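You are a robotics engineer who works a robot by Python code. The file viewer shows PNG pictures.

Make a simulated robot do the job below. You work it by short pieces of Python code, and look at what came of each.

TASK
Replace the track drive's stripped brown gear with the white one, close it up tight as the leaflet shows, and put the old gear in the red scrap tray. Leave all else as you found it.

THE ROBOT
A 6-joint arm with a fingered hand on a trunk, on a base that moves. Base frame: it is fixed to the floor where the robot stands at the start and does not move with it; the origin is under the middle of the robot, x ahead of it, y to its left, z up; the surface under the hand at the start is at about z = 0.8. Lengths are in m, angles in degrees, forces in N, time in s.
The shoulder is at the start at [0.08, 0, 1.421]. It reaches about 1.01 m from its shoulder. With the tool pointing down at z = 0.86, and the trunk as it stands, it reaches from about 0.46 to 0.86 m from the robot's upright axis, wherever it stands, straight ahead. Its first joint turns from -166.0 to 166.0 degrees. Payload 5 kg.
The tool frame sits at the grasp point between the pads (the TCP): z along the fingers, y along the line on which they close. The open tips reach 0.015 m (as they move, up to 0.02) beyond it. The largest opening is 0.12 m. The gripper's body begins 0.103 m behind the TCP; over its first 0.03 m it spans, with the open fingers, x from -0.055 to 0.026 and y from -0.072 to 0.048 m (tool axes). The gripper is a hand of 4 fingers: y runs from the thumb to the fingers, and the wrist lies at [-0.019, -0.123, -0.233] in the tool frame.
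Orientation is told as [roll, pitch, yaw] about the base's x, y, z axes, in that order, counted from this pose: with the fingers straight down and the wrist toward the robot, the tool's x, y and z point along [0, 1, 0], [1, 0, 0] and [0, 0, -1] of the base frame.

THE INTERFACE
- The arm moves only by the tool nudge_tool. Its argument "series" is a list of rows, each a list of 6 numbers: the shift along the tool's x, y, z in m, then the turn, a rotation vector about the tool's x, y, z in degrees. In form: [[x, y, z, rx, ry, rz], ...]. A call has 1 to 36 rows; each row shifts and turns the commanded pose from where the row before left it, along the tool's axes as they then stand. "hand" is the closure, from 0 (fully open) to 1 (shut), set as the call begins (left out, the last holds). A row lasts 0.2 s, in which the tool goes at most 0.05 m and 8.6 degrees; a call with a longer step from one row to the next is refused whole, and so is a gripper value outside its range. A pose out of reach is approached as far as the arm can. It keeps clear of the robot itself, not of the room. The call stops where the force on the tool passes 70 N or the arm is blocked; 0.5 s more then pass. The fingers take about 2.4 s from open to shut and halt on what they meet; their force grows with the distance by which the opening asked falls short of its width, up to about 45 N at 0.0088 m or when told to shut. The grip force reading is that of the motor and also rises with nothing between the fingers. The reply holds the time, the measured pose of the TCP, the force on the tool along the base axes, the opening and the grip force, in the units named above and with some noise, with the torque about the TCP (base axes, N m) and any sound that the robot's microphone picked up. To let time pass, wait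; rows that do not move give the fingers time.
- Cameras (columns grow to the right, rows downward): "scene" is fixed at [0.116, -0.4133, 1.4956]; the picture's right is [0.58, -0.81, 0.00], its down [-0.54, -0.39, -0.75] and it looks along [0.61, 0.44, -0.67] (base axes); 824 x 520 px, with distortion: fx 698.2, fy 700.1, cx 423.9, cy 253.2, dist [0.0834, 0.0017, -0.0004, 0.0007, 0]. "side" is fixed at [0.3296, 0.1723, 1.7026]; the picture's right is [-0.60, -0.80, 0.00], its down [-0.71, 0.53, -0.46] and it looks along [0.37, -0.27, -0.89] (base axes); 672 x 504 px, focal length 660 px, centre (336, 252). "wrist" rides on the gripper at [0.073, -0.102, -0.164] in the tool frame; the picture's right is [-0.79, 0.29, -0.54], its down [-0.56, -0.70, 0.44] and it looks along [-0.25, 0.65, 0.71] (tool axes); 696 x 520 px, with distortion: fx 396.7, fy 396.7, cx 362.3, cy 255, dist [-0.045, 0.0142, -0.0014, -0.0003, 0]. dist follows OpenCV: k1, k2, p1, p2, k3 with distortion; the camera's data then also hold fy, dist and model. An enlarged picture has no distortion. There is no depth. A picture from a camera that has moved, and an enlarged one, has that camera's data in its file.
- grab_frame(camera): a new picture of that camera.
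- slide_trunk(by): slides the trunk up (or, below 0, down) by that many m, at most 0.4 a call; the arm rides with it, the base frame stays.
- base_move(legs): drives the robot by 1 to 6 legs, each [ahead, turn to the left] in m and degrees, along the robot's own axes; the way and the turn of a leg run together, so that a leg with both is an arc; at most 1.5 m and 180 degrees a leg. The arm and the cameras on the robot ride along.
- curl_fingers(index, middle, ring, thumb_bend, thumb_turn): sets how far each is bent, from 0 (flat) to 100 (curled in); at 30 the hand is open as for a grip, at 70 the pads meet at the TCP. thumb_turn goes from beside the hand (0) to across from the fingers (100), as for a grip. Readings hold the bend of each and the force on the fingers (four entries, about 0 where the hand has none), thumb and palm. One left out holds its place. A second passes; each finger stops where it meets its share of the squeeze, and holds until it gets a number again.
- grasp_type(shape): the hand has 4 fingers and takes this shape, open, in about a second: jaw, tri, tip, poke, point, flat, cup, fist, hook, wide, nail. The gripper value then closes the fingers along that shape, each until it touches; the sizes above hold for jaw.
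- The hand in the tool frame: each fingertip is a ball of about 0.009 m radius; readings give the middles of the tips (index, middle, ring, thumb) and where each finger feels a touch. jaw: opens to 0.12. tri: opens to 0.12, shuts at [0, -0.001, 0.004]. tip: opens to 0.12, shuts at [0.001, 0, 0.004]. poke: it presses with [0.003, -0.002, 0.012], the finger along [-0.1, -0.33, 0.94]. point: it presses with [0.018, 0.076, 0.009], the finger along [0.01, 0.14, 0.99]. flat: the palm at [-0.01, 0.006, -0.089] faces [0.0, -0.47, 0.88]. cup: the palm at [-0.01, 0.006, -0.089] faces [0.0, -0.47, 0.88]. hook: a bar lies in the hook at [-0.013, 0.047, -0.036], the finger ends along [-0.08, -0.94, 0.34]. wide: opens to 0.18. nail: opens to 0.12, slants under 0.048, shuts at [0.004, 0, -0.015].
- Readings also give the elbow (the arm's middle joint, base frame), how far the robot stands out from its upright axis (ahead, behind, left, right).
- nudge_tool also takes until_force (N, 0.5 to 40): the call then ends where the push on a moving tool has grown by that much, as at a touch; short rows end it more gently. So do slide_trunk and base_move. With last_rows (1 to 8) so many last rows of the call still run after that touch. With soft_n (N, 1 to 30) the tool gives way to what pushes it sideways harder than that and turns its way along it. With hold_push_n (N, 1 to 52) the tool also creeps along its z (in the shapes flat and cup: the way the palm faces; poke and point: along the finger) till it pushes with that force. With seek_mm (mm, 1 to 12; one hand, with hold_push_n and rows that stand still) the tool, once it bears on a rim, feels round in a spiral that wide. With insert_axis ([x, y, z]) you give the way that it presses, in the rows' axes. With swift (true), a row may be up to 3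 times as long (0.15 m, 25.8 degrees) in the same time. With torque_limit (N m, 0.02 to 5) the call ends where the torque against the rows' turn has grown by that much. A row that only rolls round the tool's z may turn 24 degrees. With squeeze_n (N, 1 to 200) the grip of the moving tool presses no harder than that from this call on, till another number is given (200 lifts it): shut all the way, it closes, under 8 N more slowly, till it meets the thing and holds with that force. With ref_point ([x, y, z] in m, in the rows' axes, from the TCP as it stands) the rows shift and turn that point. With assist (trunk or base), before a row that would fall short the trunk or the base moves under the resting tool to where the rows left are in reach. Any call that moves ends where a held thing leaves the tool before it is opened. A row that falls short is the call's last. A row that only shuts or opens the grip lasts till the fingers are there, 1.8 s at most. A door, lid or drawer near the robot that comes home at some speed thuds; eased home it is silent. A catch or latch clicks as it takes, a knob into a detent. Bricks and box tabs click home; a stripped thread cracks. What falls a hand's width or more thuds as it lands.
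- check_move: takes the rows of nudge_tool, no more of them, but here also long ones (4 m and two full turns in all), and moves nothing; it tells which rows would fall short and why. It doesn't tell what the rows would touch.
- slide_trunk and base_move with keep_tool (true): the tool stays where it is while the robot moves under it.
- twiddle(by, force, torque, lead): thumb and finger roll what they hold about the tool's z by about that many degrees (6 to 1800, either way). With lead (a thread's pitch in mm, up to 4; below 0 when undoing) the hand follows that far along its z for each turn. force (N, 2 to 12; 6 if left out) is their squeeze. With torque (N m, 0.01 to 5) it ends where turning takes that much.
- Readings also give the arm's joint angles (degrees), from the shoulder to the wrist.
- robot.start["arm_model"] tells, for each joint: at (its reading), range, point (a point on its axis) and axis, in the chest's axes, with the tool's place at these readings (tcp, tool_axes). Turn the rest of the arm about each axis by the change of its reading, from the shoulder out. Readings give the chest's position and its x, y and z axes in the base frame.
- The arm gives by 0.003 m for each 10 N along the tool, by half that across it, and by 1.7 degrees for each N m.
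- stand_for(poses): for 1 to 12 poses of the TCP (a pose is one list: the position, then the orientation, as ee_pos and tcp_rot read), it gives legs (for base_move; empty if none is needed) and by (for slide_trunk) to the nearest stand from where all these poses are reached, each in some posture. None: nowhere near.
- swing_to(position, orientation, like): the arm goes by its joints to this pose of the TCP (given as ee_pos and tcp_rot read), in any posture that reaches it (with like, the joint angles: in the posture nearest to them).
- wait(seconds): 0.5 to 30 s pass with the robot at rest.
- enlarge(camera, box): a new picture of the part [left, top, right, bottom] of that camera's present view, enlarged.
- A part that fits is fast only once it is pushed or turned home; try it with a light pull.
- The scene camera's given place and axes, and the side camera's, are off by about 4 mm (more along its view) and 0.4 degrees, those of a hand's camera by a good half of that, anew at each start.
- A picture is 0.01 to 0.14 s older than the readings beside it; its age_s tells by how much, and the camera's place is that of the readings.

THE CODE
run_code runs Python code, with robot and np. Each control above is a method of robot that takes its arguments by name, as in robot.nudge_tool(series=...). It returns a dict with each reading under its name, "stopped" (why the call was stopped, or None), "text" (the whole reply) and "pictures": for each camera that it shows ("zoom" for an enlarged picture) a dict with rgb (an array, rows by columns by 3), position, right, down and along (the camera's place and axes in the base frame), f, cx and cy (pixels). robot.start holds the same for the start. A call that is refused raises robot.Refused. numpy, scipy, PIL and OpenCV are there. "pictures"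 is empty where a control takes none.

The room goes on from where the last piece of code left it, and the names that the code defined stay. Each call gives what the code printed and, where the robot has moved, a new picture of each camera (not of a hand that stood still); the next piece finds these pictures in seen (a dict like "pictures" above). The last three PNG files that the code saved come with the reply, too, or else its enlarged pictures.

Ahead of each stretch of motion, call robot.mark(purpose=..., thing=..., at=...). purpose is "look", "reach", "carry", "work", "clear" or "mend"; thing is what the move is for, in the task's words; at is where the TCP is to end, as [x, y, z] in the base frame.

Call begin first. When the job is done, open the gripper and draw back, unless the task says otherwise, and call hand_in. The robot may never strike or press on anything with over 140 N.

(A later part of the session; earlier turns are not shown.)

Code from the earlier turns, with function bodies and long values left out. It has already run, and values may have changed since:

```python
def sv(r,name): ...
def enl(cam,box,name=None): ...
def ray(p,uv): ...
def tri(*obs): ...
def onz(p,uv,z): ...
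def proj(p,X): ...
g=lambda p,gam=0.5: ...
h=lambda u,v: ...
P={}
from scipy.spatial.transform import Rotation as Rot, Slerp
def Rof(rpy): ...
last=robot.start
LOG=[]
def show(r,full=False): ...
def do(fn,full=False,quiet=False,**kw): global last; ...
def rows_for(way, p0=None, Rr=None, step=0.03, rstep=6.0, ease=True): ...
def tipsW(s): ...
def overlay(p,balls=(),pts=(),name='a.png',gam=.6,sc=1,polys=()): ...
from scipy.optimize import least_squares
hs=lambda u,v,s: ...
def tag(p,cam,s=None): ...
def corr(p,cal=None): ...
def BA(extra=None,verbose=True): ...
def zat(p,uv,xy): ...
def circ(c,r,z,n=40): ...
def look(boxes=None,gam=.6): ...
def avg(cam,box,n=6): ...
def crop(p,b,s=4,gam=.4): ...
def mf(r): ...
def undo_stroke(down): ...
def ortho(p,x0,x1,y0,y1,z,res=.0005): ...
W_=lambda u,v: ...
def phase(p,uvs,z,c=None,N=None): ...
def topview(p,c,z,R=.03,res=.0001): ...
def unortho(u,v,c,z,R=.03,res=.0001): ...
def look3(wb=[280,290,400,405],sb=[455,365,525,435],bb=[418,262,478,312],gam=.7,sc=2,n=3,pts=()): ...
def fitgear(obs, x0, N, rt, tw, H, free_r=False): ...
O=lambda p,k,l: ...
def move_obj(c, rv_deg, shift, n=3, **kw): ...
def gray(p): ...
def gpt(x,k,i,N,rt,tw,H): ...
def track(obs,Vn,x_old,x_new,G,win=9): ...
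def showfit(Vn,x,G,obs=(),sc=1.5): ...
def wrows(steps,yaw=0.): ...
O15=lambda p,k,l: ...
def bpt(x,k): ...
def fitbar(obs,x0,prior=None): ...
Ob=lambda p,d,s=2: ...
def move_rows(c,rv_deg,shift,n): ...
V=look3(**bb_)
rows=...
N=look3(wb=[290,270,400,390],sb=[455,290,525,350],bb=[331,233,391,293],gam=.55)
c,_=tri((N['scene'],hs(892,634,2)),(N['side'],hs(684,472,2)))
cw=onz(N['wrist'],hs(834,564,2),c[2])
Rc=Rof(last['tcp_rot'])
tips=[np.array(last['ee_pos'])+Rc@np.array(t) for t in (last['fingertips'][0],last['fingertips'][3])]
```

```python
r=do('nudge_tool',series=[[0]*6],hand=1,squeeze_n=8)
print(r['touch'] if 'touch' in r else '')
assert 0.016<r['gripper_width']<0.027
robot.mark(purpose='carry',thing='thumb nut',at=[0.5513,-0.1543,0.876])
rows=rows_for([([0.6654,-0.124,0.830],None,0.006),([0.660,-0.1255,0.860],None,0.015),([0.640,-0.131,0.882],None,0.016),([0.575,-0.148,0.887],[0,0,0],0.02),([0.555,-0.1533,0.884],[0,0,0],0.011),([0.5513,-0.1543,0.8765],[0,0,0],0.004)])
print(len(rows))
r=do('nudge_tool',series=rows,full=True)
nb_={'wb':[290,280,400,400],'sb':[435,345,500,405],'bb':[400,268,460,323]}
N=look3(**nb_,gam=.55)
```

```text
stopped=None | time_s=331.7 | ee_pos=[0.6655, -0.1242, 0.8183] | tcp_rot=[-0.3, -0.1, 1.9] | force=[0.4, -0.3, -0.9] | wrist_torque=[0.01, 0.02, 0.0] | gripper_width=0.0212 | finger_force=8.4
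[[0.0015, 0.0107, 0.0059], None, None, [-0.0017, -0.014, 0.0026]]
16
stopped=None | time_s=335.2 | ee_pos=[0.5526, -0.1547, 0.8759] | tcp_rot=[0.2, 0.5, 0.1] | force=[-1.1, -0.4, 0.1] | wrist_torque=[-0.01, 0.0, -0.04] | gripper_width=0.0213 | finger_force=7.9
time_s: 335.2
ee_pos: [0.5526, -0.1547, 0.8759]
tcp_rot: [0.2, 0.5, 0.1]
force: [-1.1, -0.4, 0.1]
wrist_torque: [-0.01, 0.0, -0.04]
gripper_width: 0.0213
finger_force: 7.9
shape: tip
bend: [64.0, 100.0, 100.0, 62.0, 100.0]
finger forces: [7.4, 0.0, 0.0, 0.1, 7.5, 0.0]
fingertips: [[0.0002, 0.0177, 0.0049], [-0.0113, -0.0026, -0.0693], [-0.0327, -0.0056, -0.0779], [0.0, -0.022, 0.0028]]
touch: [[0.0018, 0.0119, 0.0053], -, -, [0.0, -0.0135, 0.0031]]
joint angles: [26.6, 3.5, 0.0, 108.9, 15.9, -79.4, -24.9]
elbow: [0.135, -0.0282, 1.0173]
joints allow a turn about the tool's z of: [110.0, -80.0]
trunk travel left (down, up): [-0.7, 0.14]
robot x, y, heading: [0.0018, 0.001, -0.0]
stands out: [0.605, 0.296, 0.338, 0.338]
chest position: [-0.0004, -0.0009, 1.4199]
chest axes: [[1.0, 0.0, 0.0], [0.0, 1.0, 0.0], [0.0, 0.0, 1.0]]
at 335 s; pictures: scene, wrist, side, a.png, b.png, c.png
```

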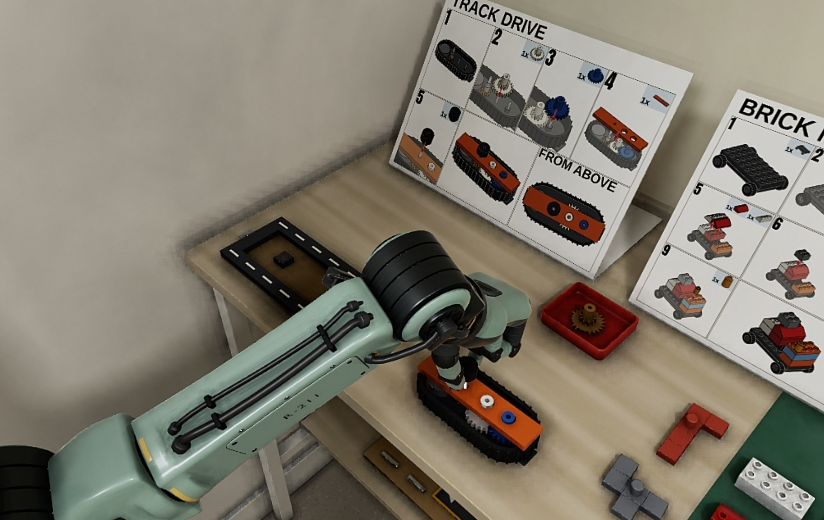

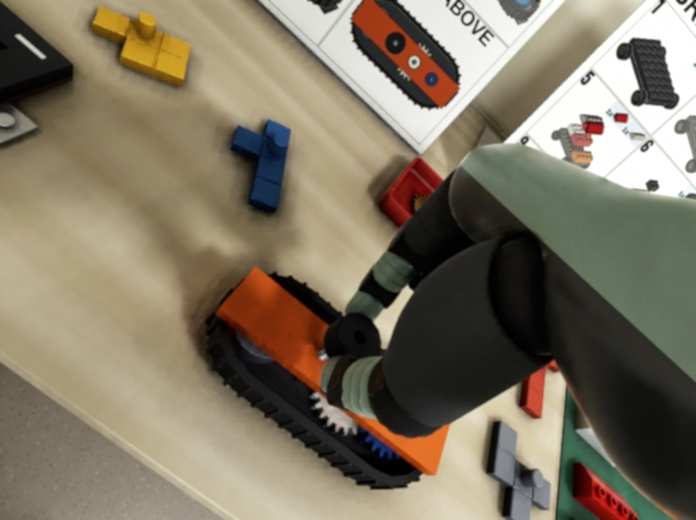

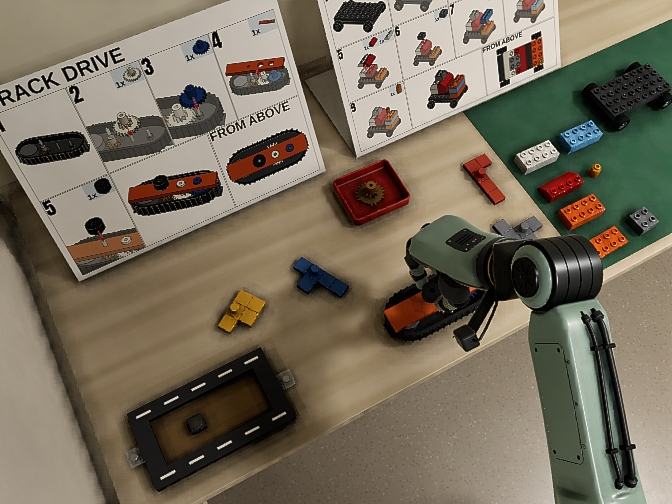

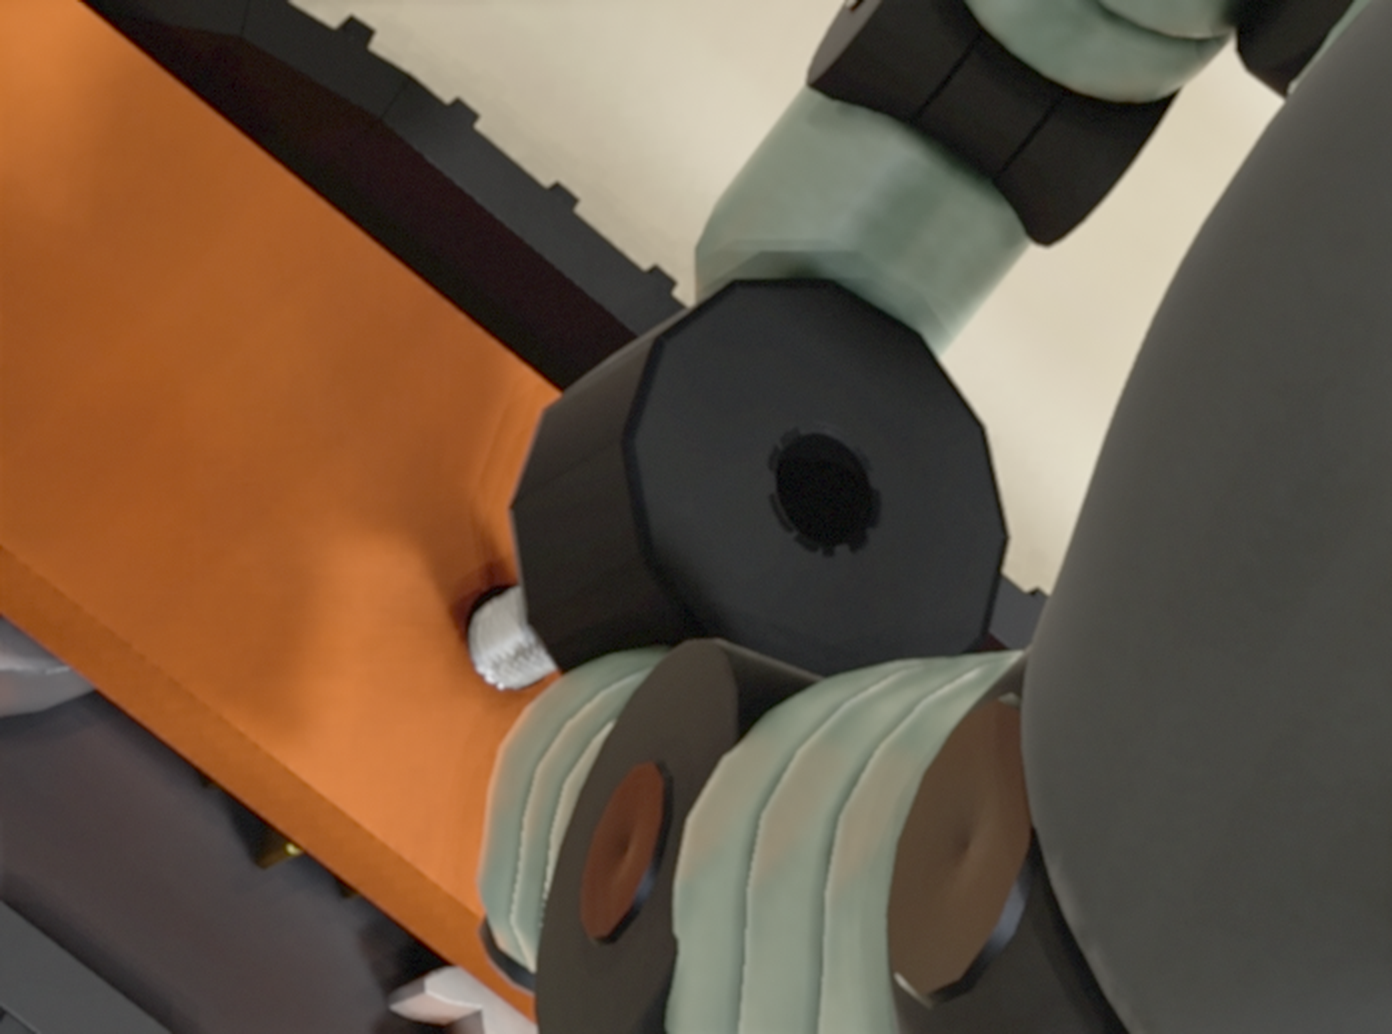

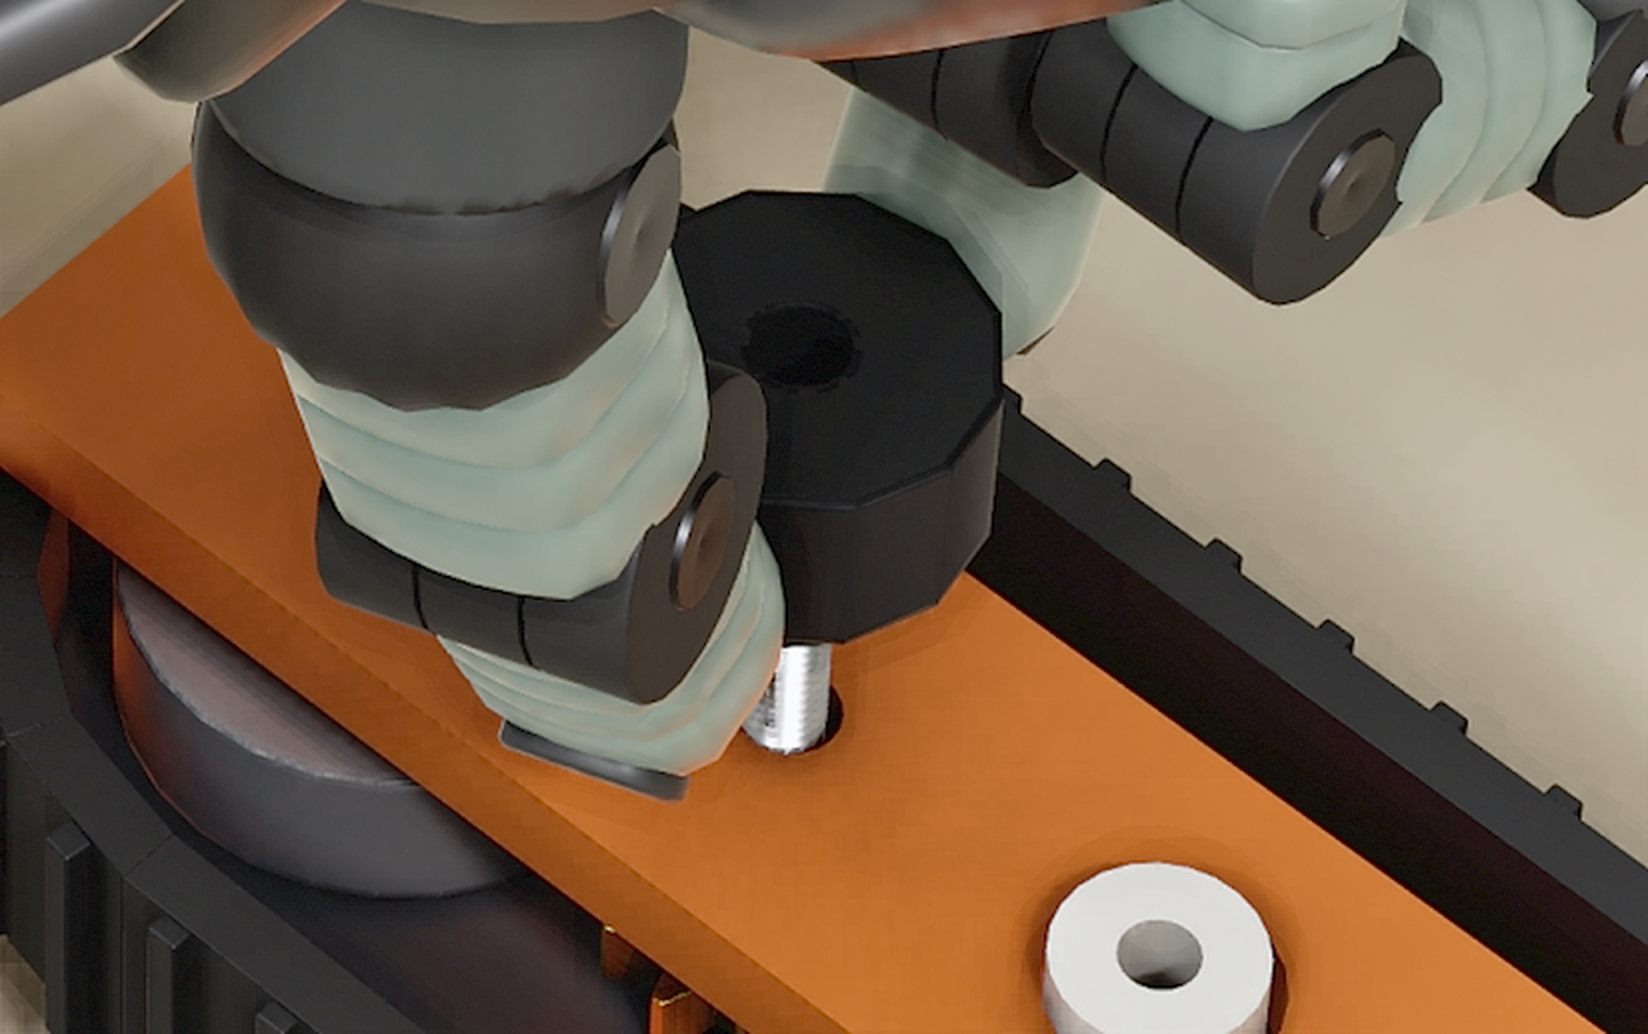

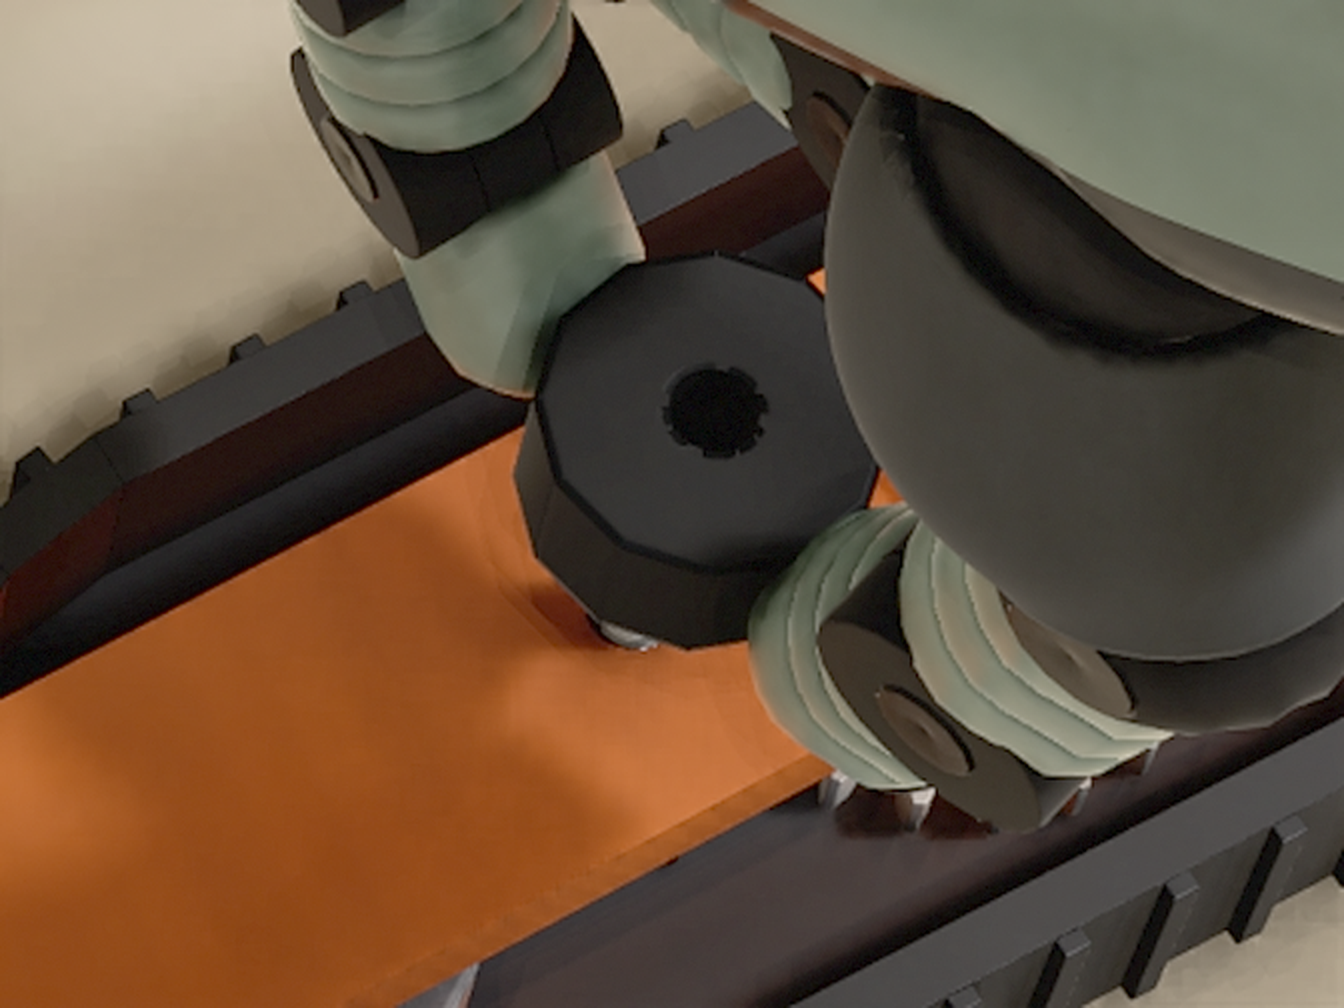

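```python
def nutpts(x):
    Rm=Rot.from_euler('xy',x[3:5],degrees=True).as_matrix();a=np.radians(x[5]+30*np.arange(12))
    ring=np.c_[np.cos(a),np.sin(a),0*a]*x[6]
    return x[:3]+(ring+[0,0,-0.0005])@Rm.T, x[:3]+(ring+[0,0,-x[7]])@Rm.T, Rm[:,2]
def fitnut(data,x0):
    # data: list of (pic, centre uv or None, top uvs, bottom uvs, free image shift)
    def f(y):
        x=y[:8];T,B,_=nutpts(x);res=[];j=8
        for p,cu,tu,bu,free in data:
            k=np.linalg.norm(x[:3]-p['position'])/p['f']*1000
            d=np.zeros(2)
            if free: d=y[j:j+2];j+=2
            if cu is not None: res+=list((proj(p,x[:3])+d-hs(*cu,2))*k)
            for S,us in ((T,tu),(B,bu)):
                Q=np.array([proj(p,s) for s in S])+d
                for u in us:
                    e=Q-np.array(hs(*u,2));res+=list(e[np.argmin((e**2).sum(1))]*k)
        return np.array(res)
    nf=sum(d[4] for d in data)
    s=least_squares(f,np.r_[x0,np.zeros(2*nf)],x_scale=[1e-3]*3+[1]*3+[1e-3]*2+[5]*(2*nf));x=s.x[:8]
    print('nut top',x[:3],'tilt',x[3:5],'phase',x[5]%30,'R,h',x[6:8],'rms',np.sqrt(np.mean(s.fun**2)).round(3),s.x[8:]);return x
c,_=tri((N['scene'],hs(801,346,2)),(N['side'],hs(716,411,2)));print(c,_)
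data=[(N['side'],(716,411),[(716,254),(560,316),(536,398),(551,475),(617,548),(705,573)],[(514,476),(533,556),(603,625),(690,650)],0),
(N['scene'],(801,346),[(749,190),(858,194),(949,238),(1001,315),(1001,398),(953,468),(858,508)],[(992,533),(938,604),(843,643)],0),
(N['wrist'],(824,489),[(733,281),(833,281),(921,334),(984,426),(1008,537),(989,636),(657,338),(625,443)],[(543,409),(511,506),(524,615)],1)]
xn=fitnut(data,np.r_[c,0,0,15,0.0135,0.0135])
ax=nutpts(xn)[2];print('bottom',xn[:3]-0.0213*ax,'stud',P['stud'])
print('stud now',tri((V['side'],hs(687,491,2)),(V['wrist'],hs(557,620,2))),onz(V['side'],hs(687,491,2),0.8542))
```

```text
[ 0.5493 -0.1546  0.8804] [5.7215980941859886e-05, 5.721598094201185e-05]
nut top [ 0.5495 -0.1546  0.8806] tilt [0.2586 0.7299] phase 18.35374671747564 R,h [0.0134 0.0143] rms 0.182 [-1.9586 -0.4154]
bottom [ 0.5492 -0.1545  0.8593] stud [ 0.5506 -0.1544  0.8542]
stud now (array([ 0.5485, -0.1506,  0.8625]), [0.0004073040249365011, 0.0004073040249365939]) [ 0.5506 -0.1542  0.8542]
at 335 s; pictures: none, as the robot has not moved
```

```python
robot.mark(purpose='work',thing='thumb nut onto the stud',at=[0.5535,-0.1545,0.861])
r=move_obj([0.5492,-0.1545,0.8593],[-0.2,-0.6,0],[0.0014,0.0002,-0.0045],n=3,until_force=2.5)
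N=look3(**nb_,gam=.55)
```

```text
aim [ 0.5538 -0.1544  0.8714]
stopped=None | time_s=336.1 | ee_pos=[0.5525, -0.1544, 0.8734] | tcp_rot=[0.0, -0.2, 0.2] | force=[0.1, 0.4, -0.1] | wrist_torque=[0.0, 0.01, 0.01] | gripper_width=0.0213 | finger_force=7.9
at 336 s; pictures: scene, wrist, side, a.png, b.png, c.png
```

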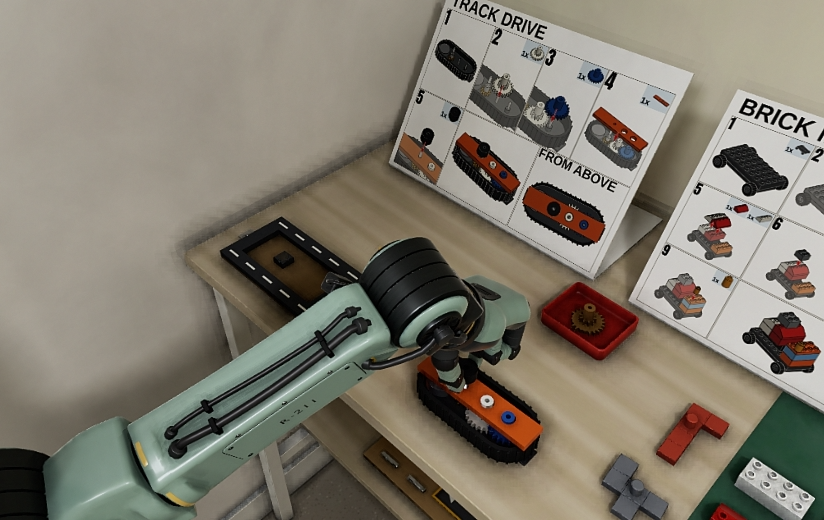

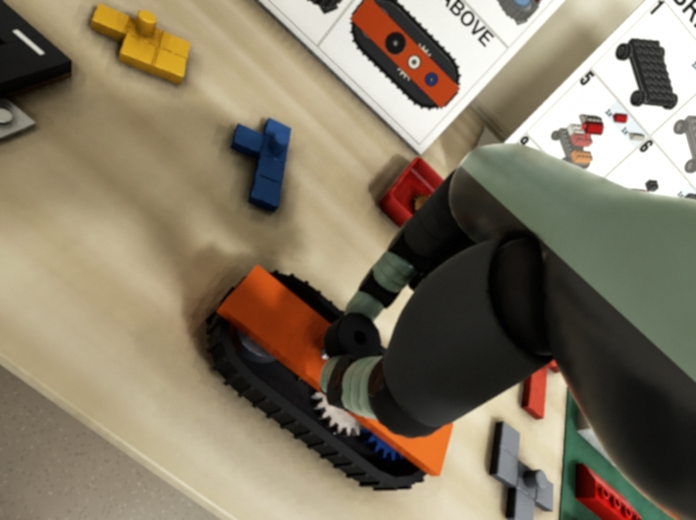

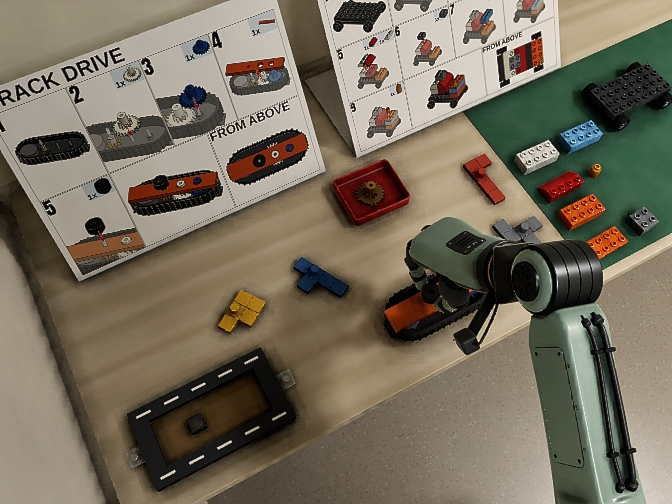

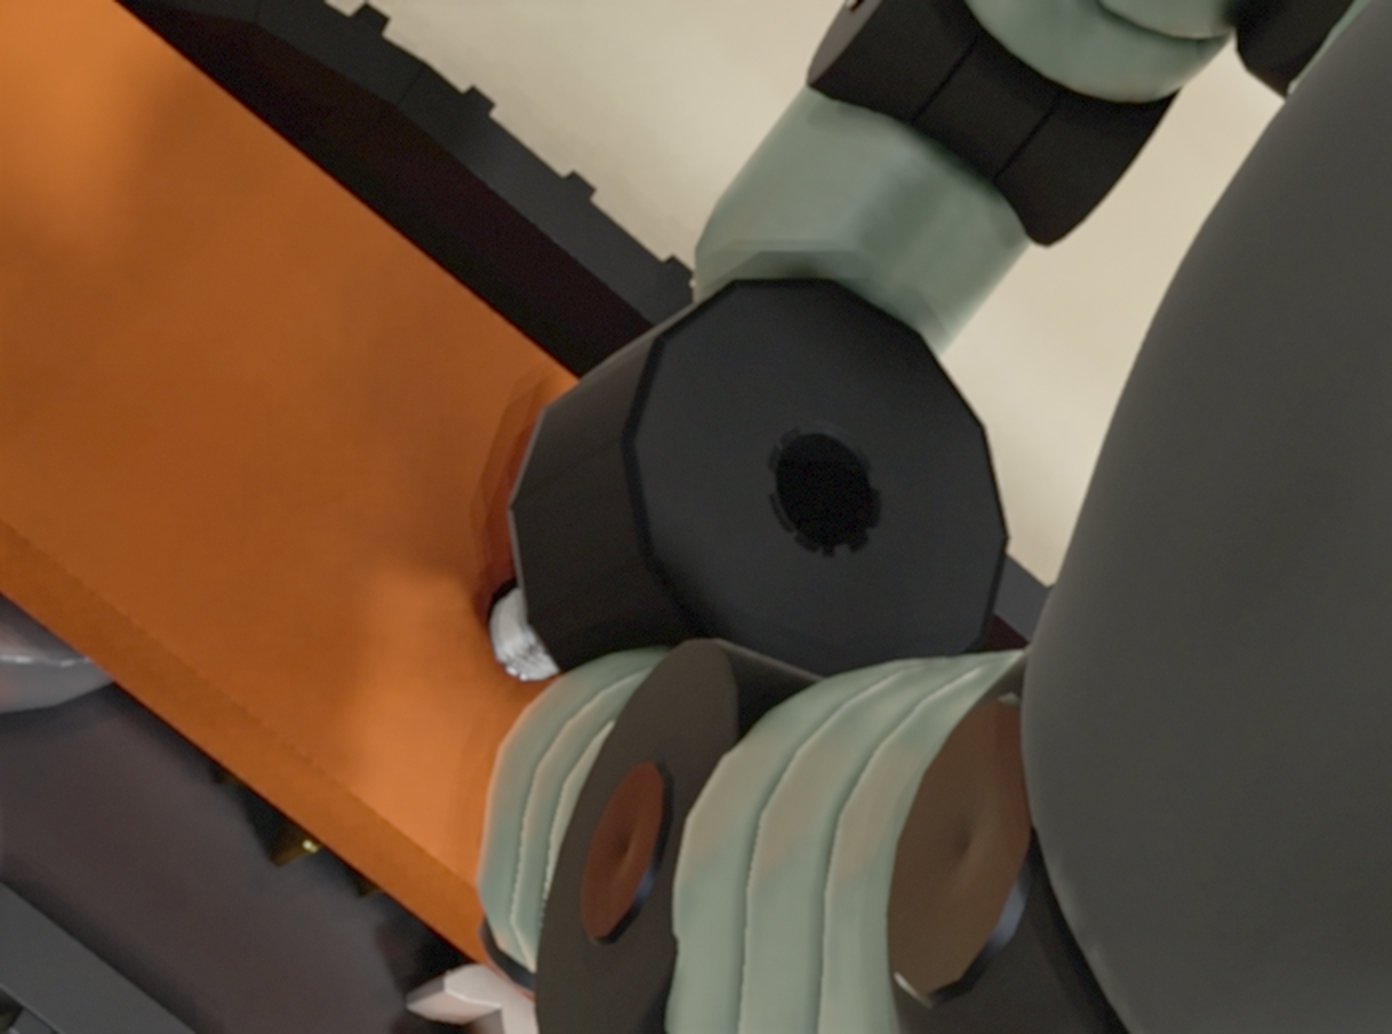

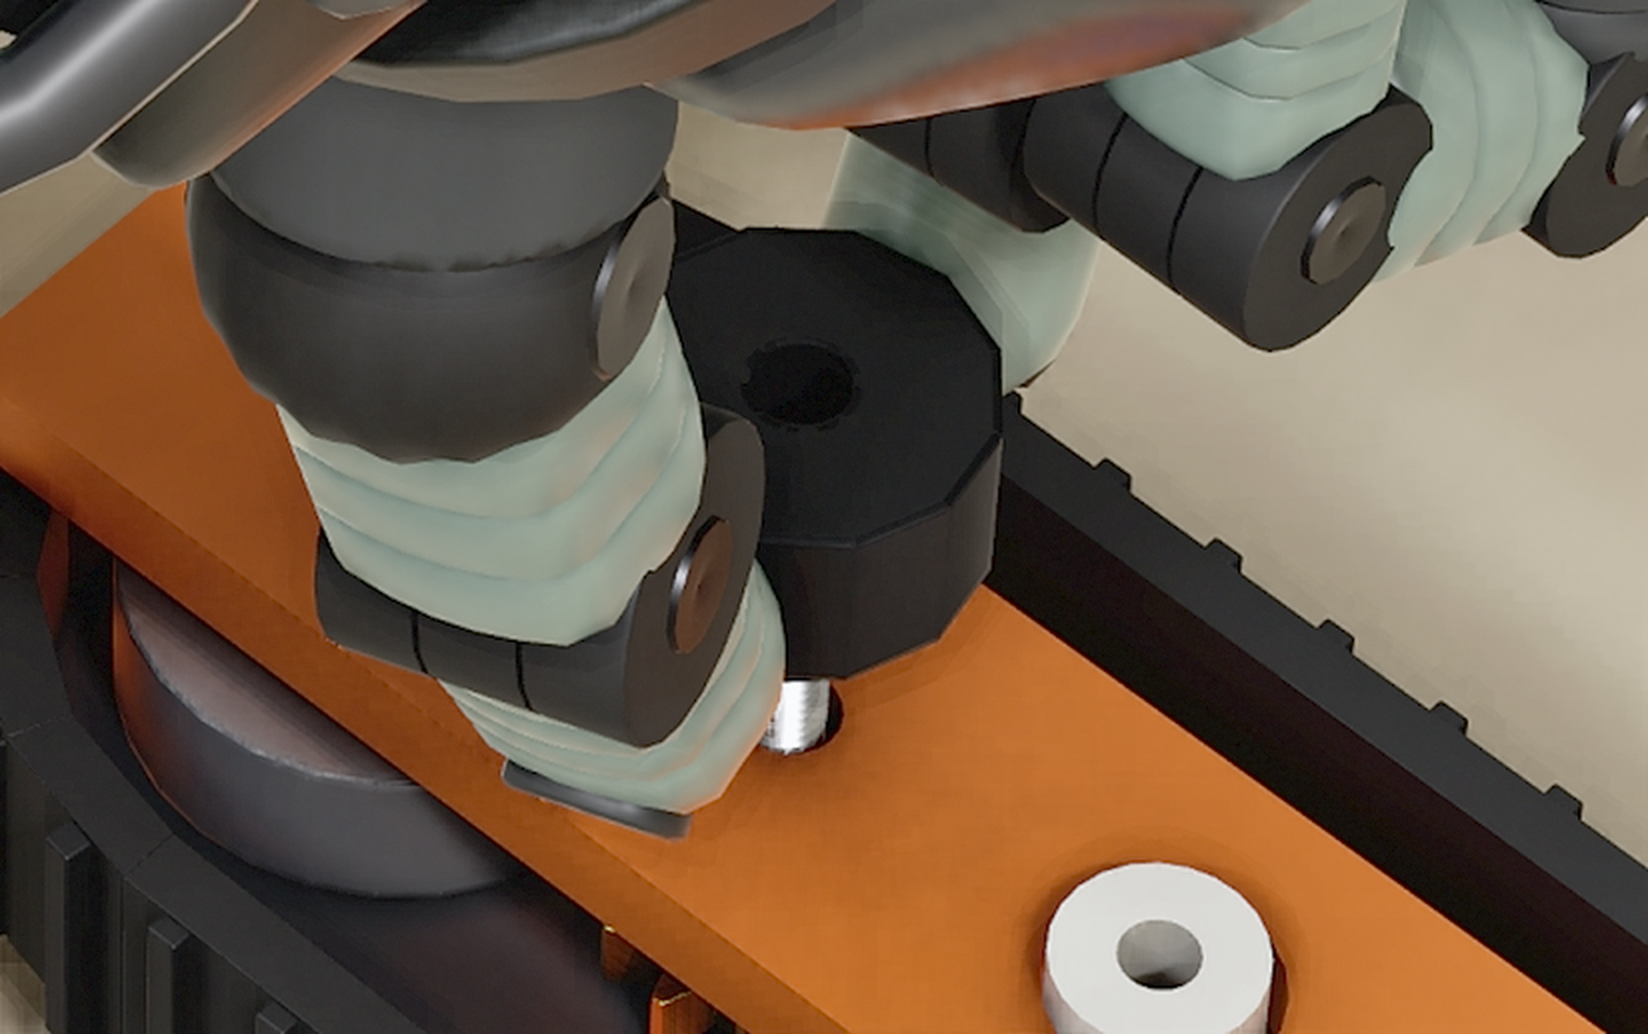

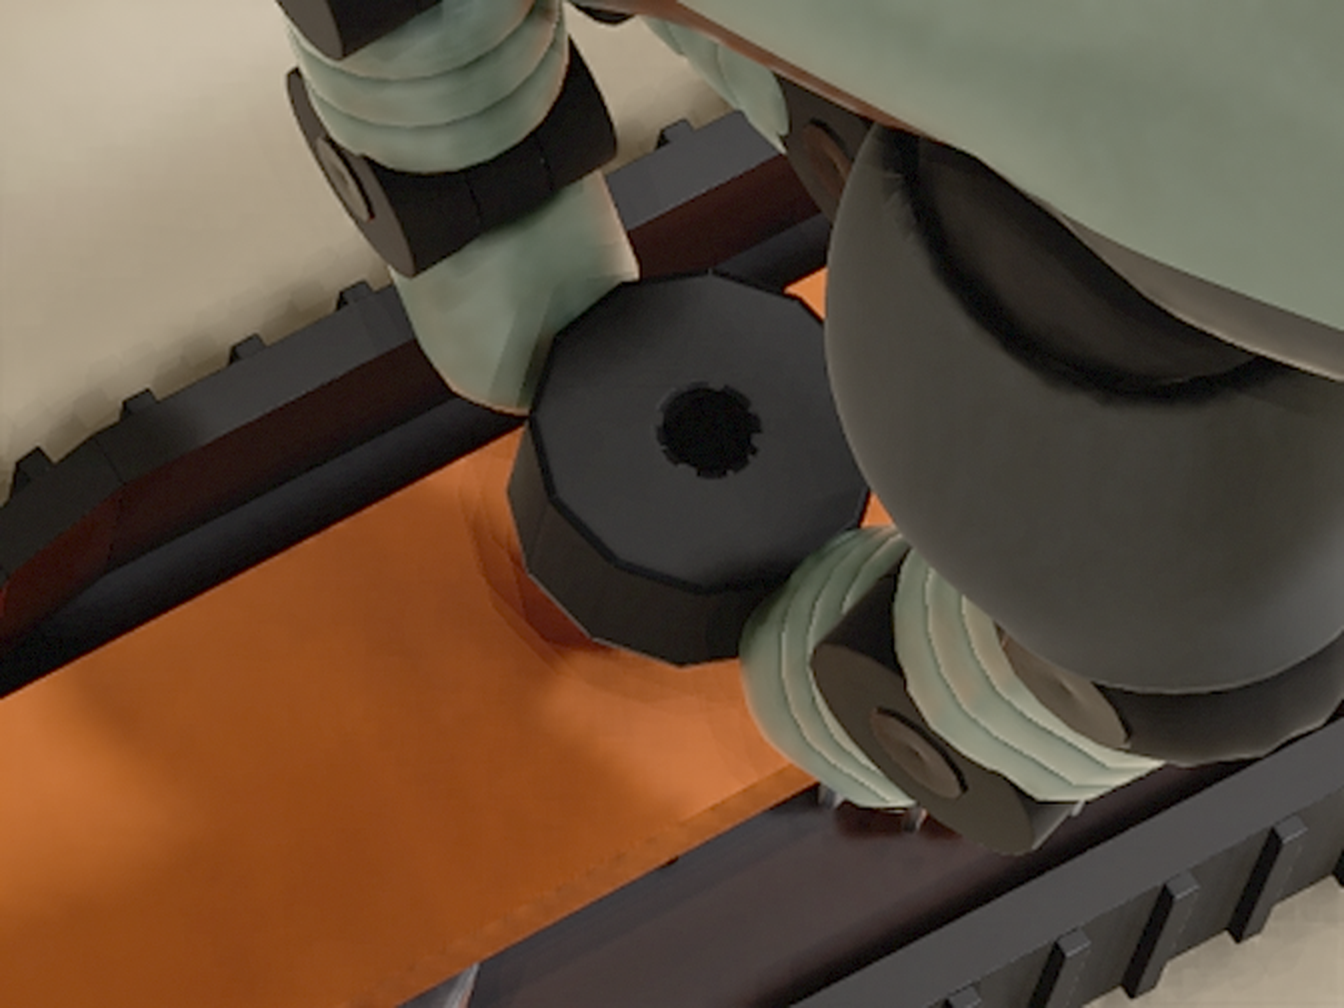

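```python
c,_=tri((N['scene'],hs(799,383,2)),(N['side'],hs(709,429,2)));print(c,_)
```

```text
[ 0.5494 -0.1547  0.8767] [3.721294453896854e-05, 3.7212944538908624e-05]
at 336 s; pictures: none, as the robot has not moved
```

```python
r=do('nudge_tool',series=wrows([[0.0012,0.0004,-0.0002]]+[[0,0,-0.001]]*3+[[0,0,-0.0015]]*7),until_force=2.5)
N=look3(**nb_,gam=.55)
```

```text
stopped=stopped in row 11: the force on the tool changed by as much as was asked; the commanded pose now lies on the row's line, as far along as the tool got | time_s=338.8 | ee_pos=[0.5538, -0.1545, 0.8617] | tcp_rot=[0.0, -0.2, 0.2] | force=[-1.3, -1.6, 0.9] | wrist_torque=[-0.01, 0.0, 0.0] | gripper_width=0.0193 | finger_force=8.0
at 339 s; pictures: scene, wrist, side, a.png, b.png, c.png
```

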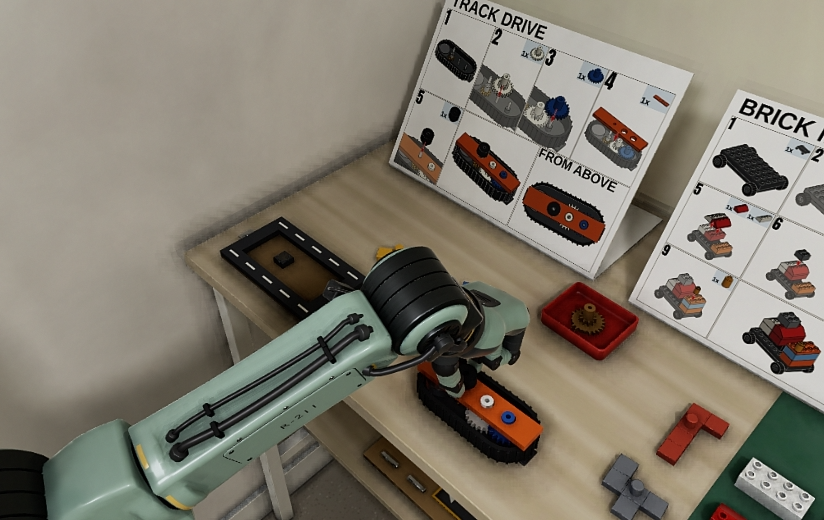

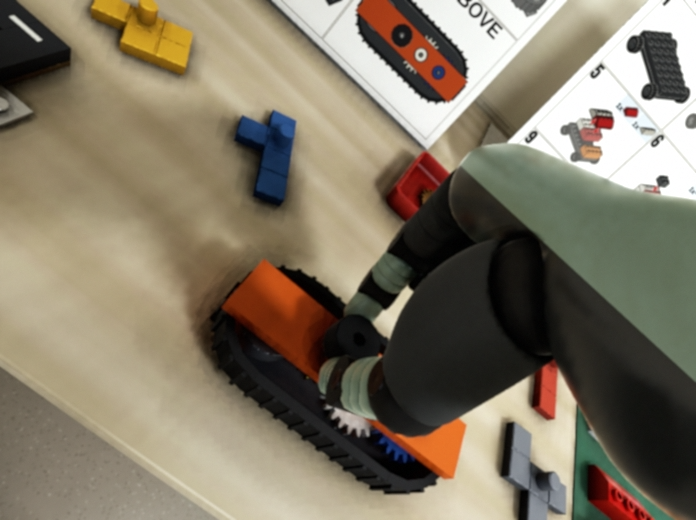

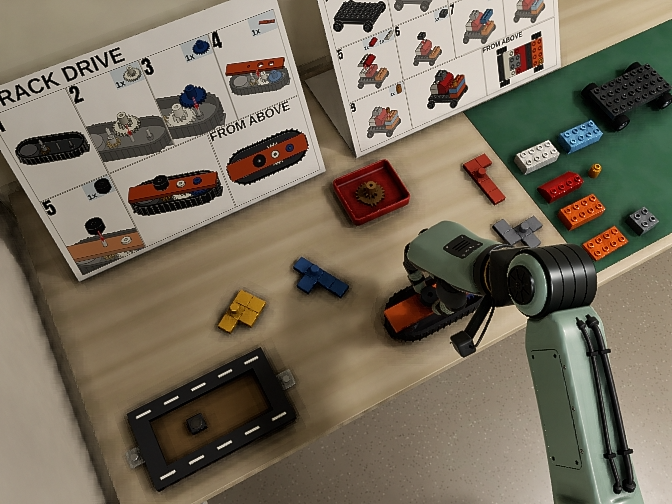

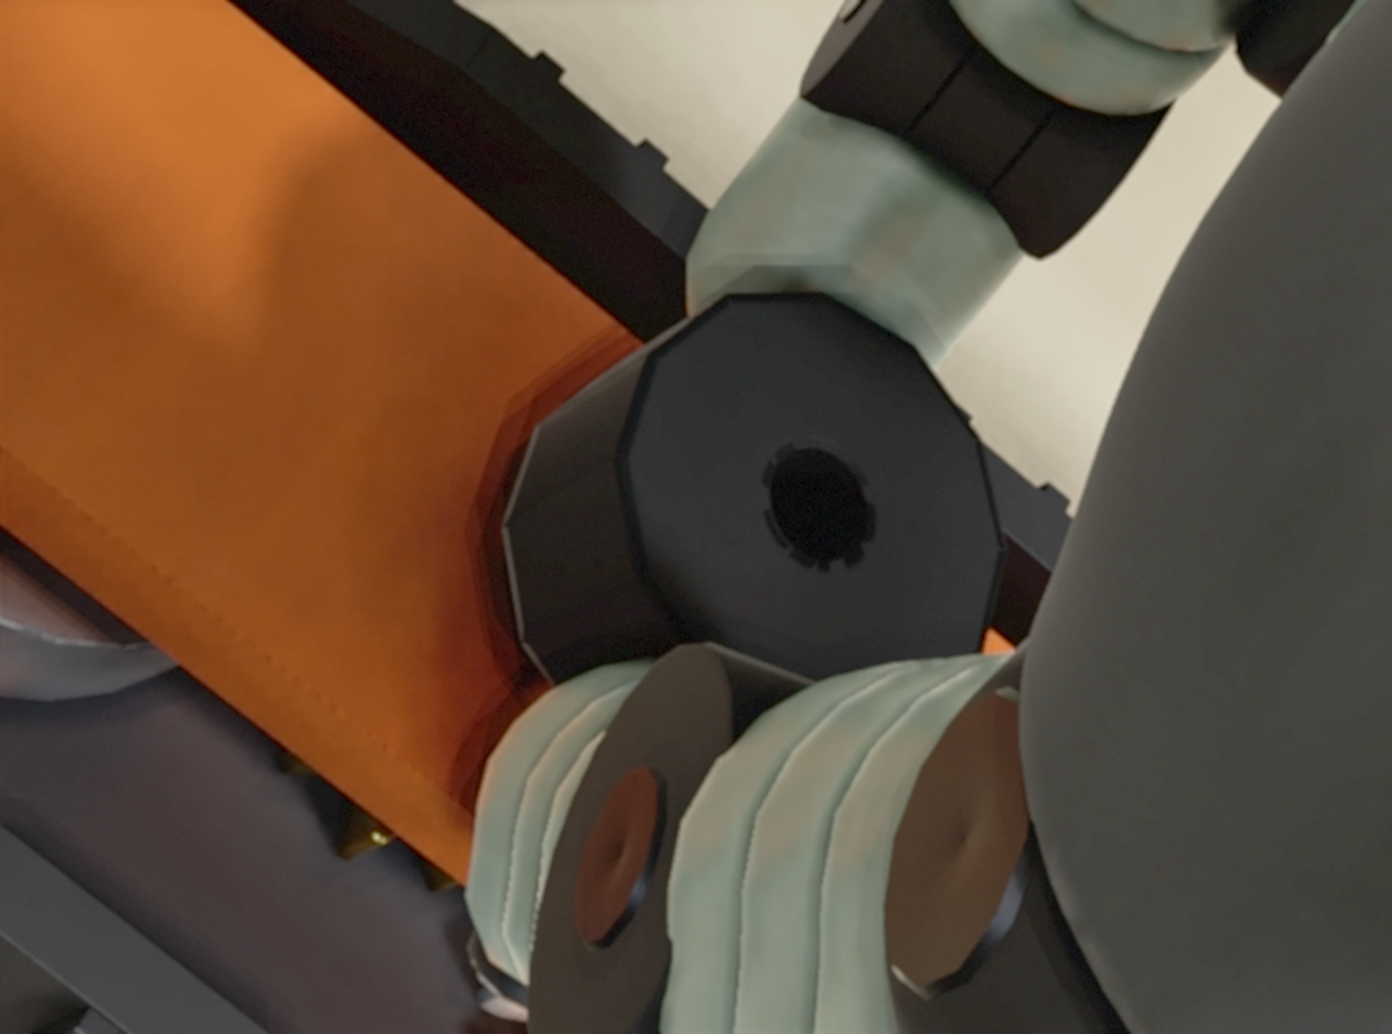

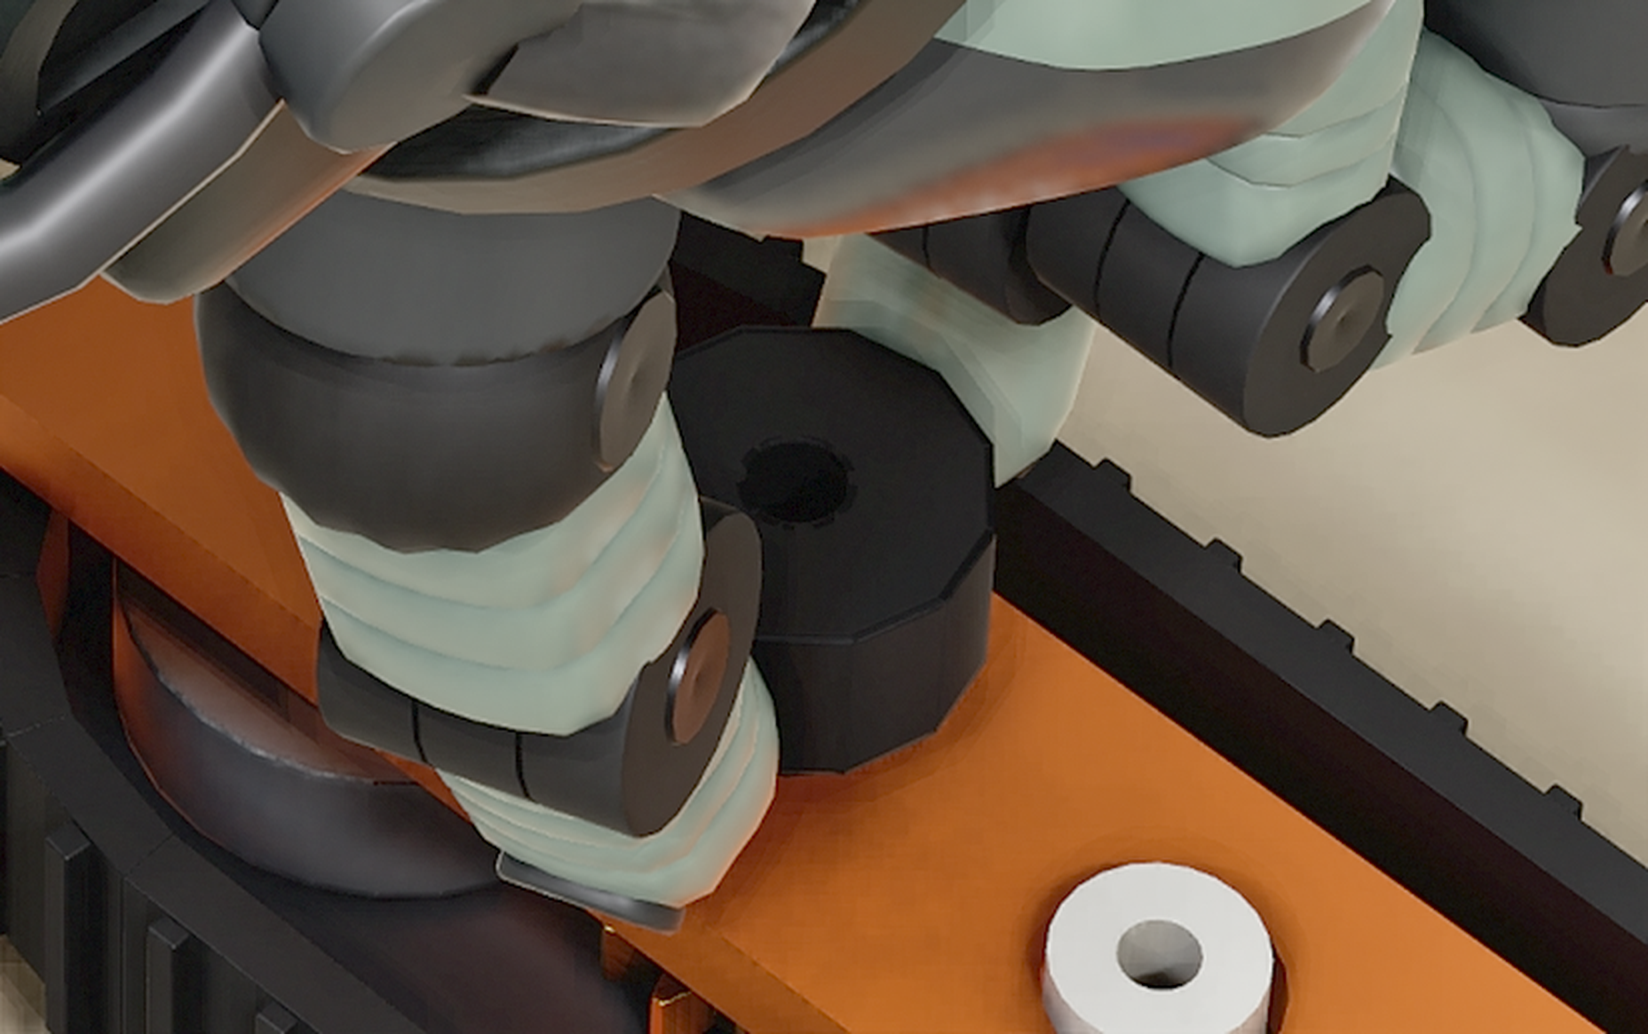

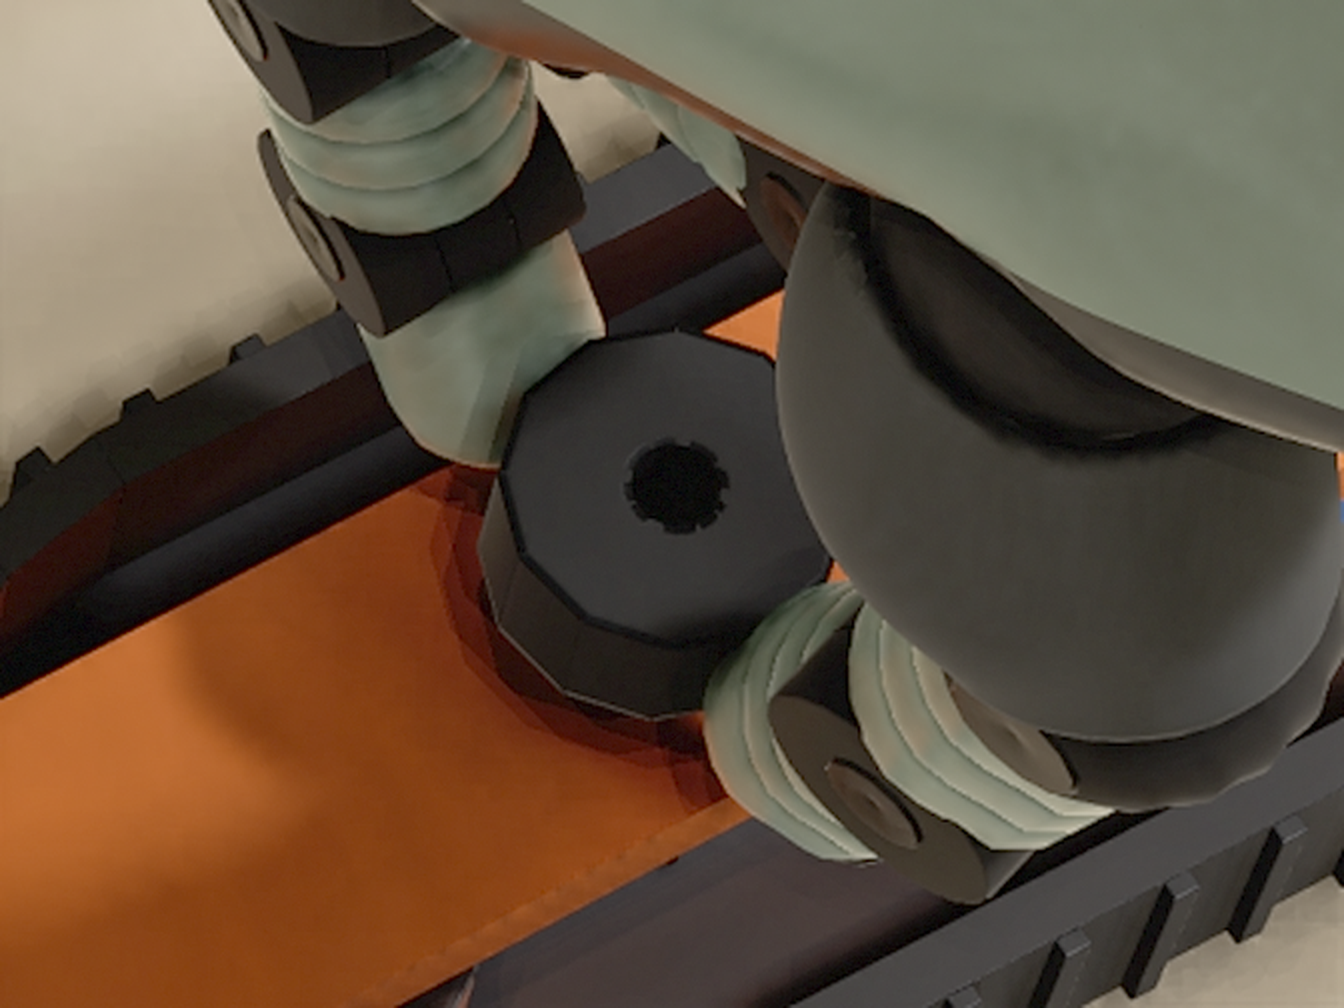

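```python
c,_=tri((N['scene'],hs(796,481,2)),(N['side'],hs(678,486,2)));print(c,_,last['fingertips'])
def mid(r): return (np.array(r['fingertips'][0])+np.array(r['fingertips'][3]))/2
m=mid(last);print(m)
robot.mark(purpose='work',thing='screw the thumb nut on',at=[0.5515,-0.1543,0.857])
n=8
r=do('nudge_tool',series=[[0,0,0.00025/n,0,0,88/n]]*n,ref_point=[0.0002,float(m[1]),0],hold_push_n=2.5,full=True)
N=look3(**nb_,gam=.55)
```

```text
[ 0.5503 -0.1543  0.8654] [5.976095290989217e-05, 5.9760952909910874e-05] [[0.0008, 0.017, 0.0044], [-0.0116, -0.0031, -0.0699], [-0.0322, -0.0047, -0.0779], [0.0002, -0.0214, 0.0042]]
[ 0.0005 -0.0022  0.0043]
stopped=None | time_s=340.8 | ee_pos=[0.5501, -0.1557, 0.8621] | tcp_rot=[0.7, -0.3, -87.7] | force=[-2.8, 0.2, 2.1] | wrist_torque=[-0.04, 0.03, 0.06] | gripper_width=0.0188 | finger_force=7.8
time_s: 340.8
ee_pos: [0.5501, -0.1557, 0.8621]
tcp_rot: [0.7, -0.3, -87.7]
force: [-2.8, 0.2, 2.1]
wrist_torque: [-0.04, 0.03, 0.06]
gripper_width: 0.0188
finger_force: 7.8
shape: tip
bend: [63.0, 100.0, 100.0, 62.0, 100.0]
finger forces: [7.9, 0.0, 0.0, 0.1, 7.3, 0.1]
fingertips: [[0.0008, 0.017, 0.0044], [-0.0116, -0.0031, -0.0699], [-0.0322, -0.0047, -0.0779], [-0.0003, -0.0223, 0.0029]]
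touch: [[0.0026, 0.0114, 0.0051], -, -, [0.0001, -0.0142, 0.0034]]
joint angles: [4.2, 10.1, 0.0, 97.6, -37.6, -99.6, 74.5]
elbow: [0.1905, -0.0075, 1.0279]
joints allow a turn about the tool's z of: [30.0, -180.0]
trunk travel left (down, up): [-0.7, 0.14]
robot x, y, heading: [0.0018, 0.001, -0.0]
stands out: [0.635, 0.296, 0.338, 0.338]
chest position: [-0.0004, -0.001, 1.4199]
chest axes: [[1.0, 0.0, 0.0001], [0.0, 1.0, 0.0001], [-0.0001, -0.0001, 1.0]]
at 341 s; pictures: scene, wrist, side, a.png, b.png, c.png
```

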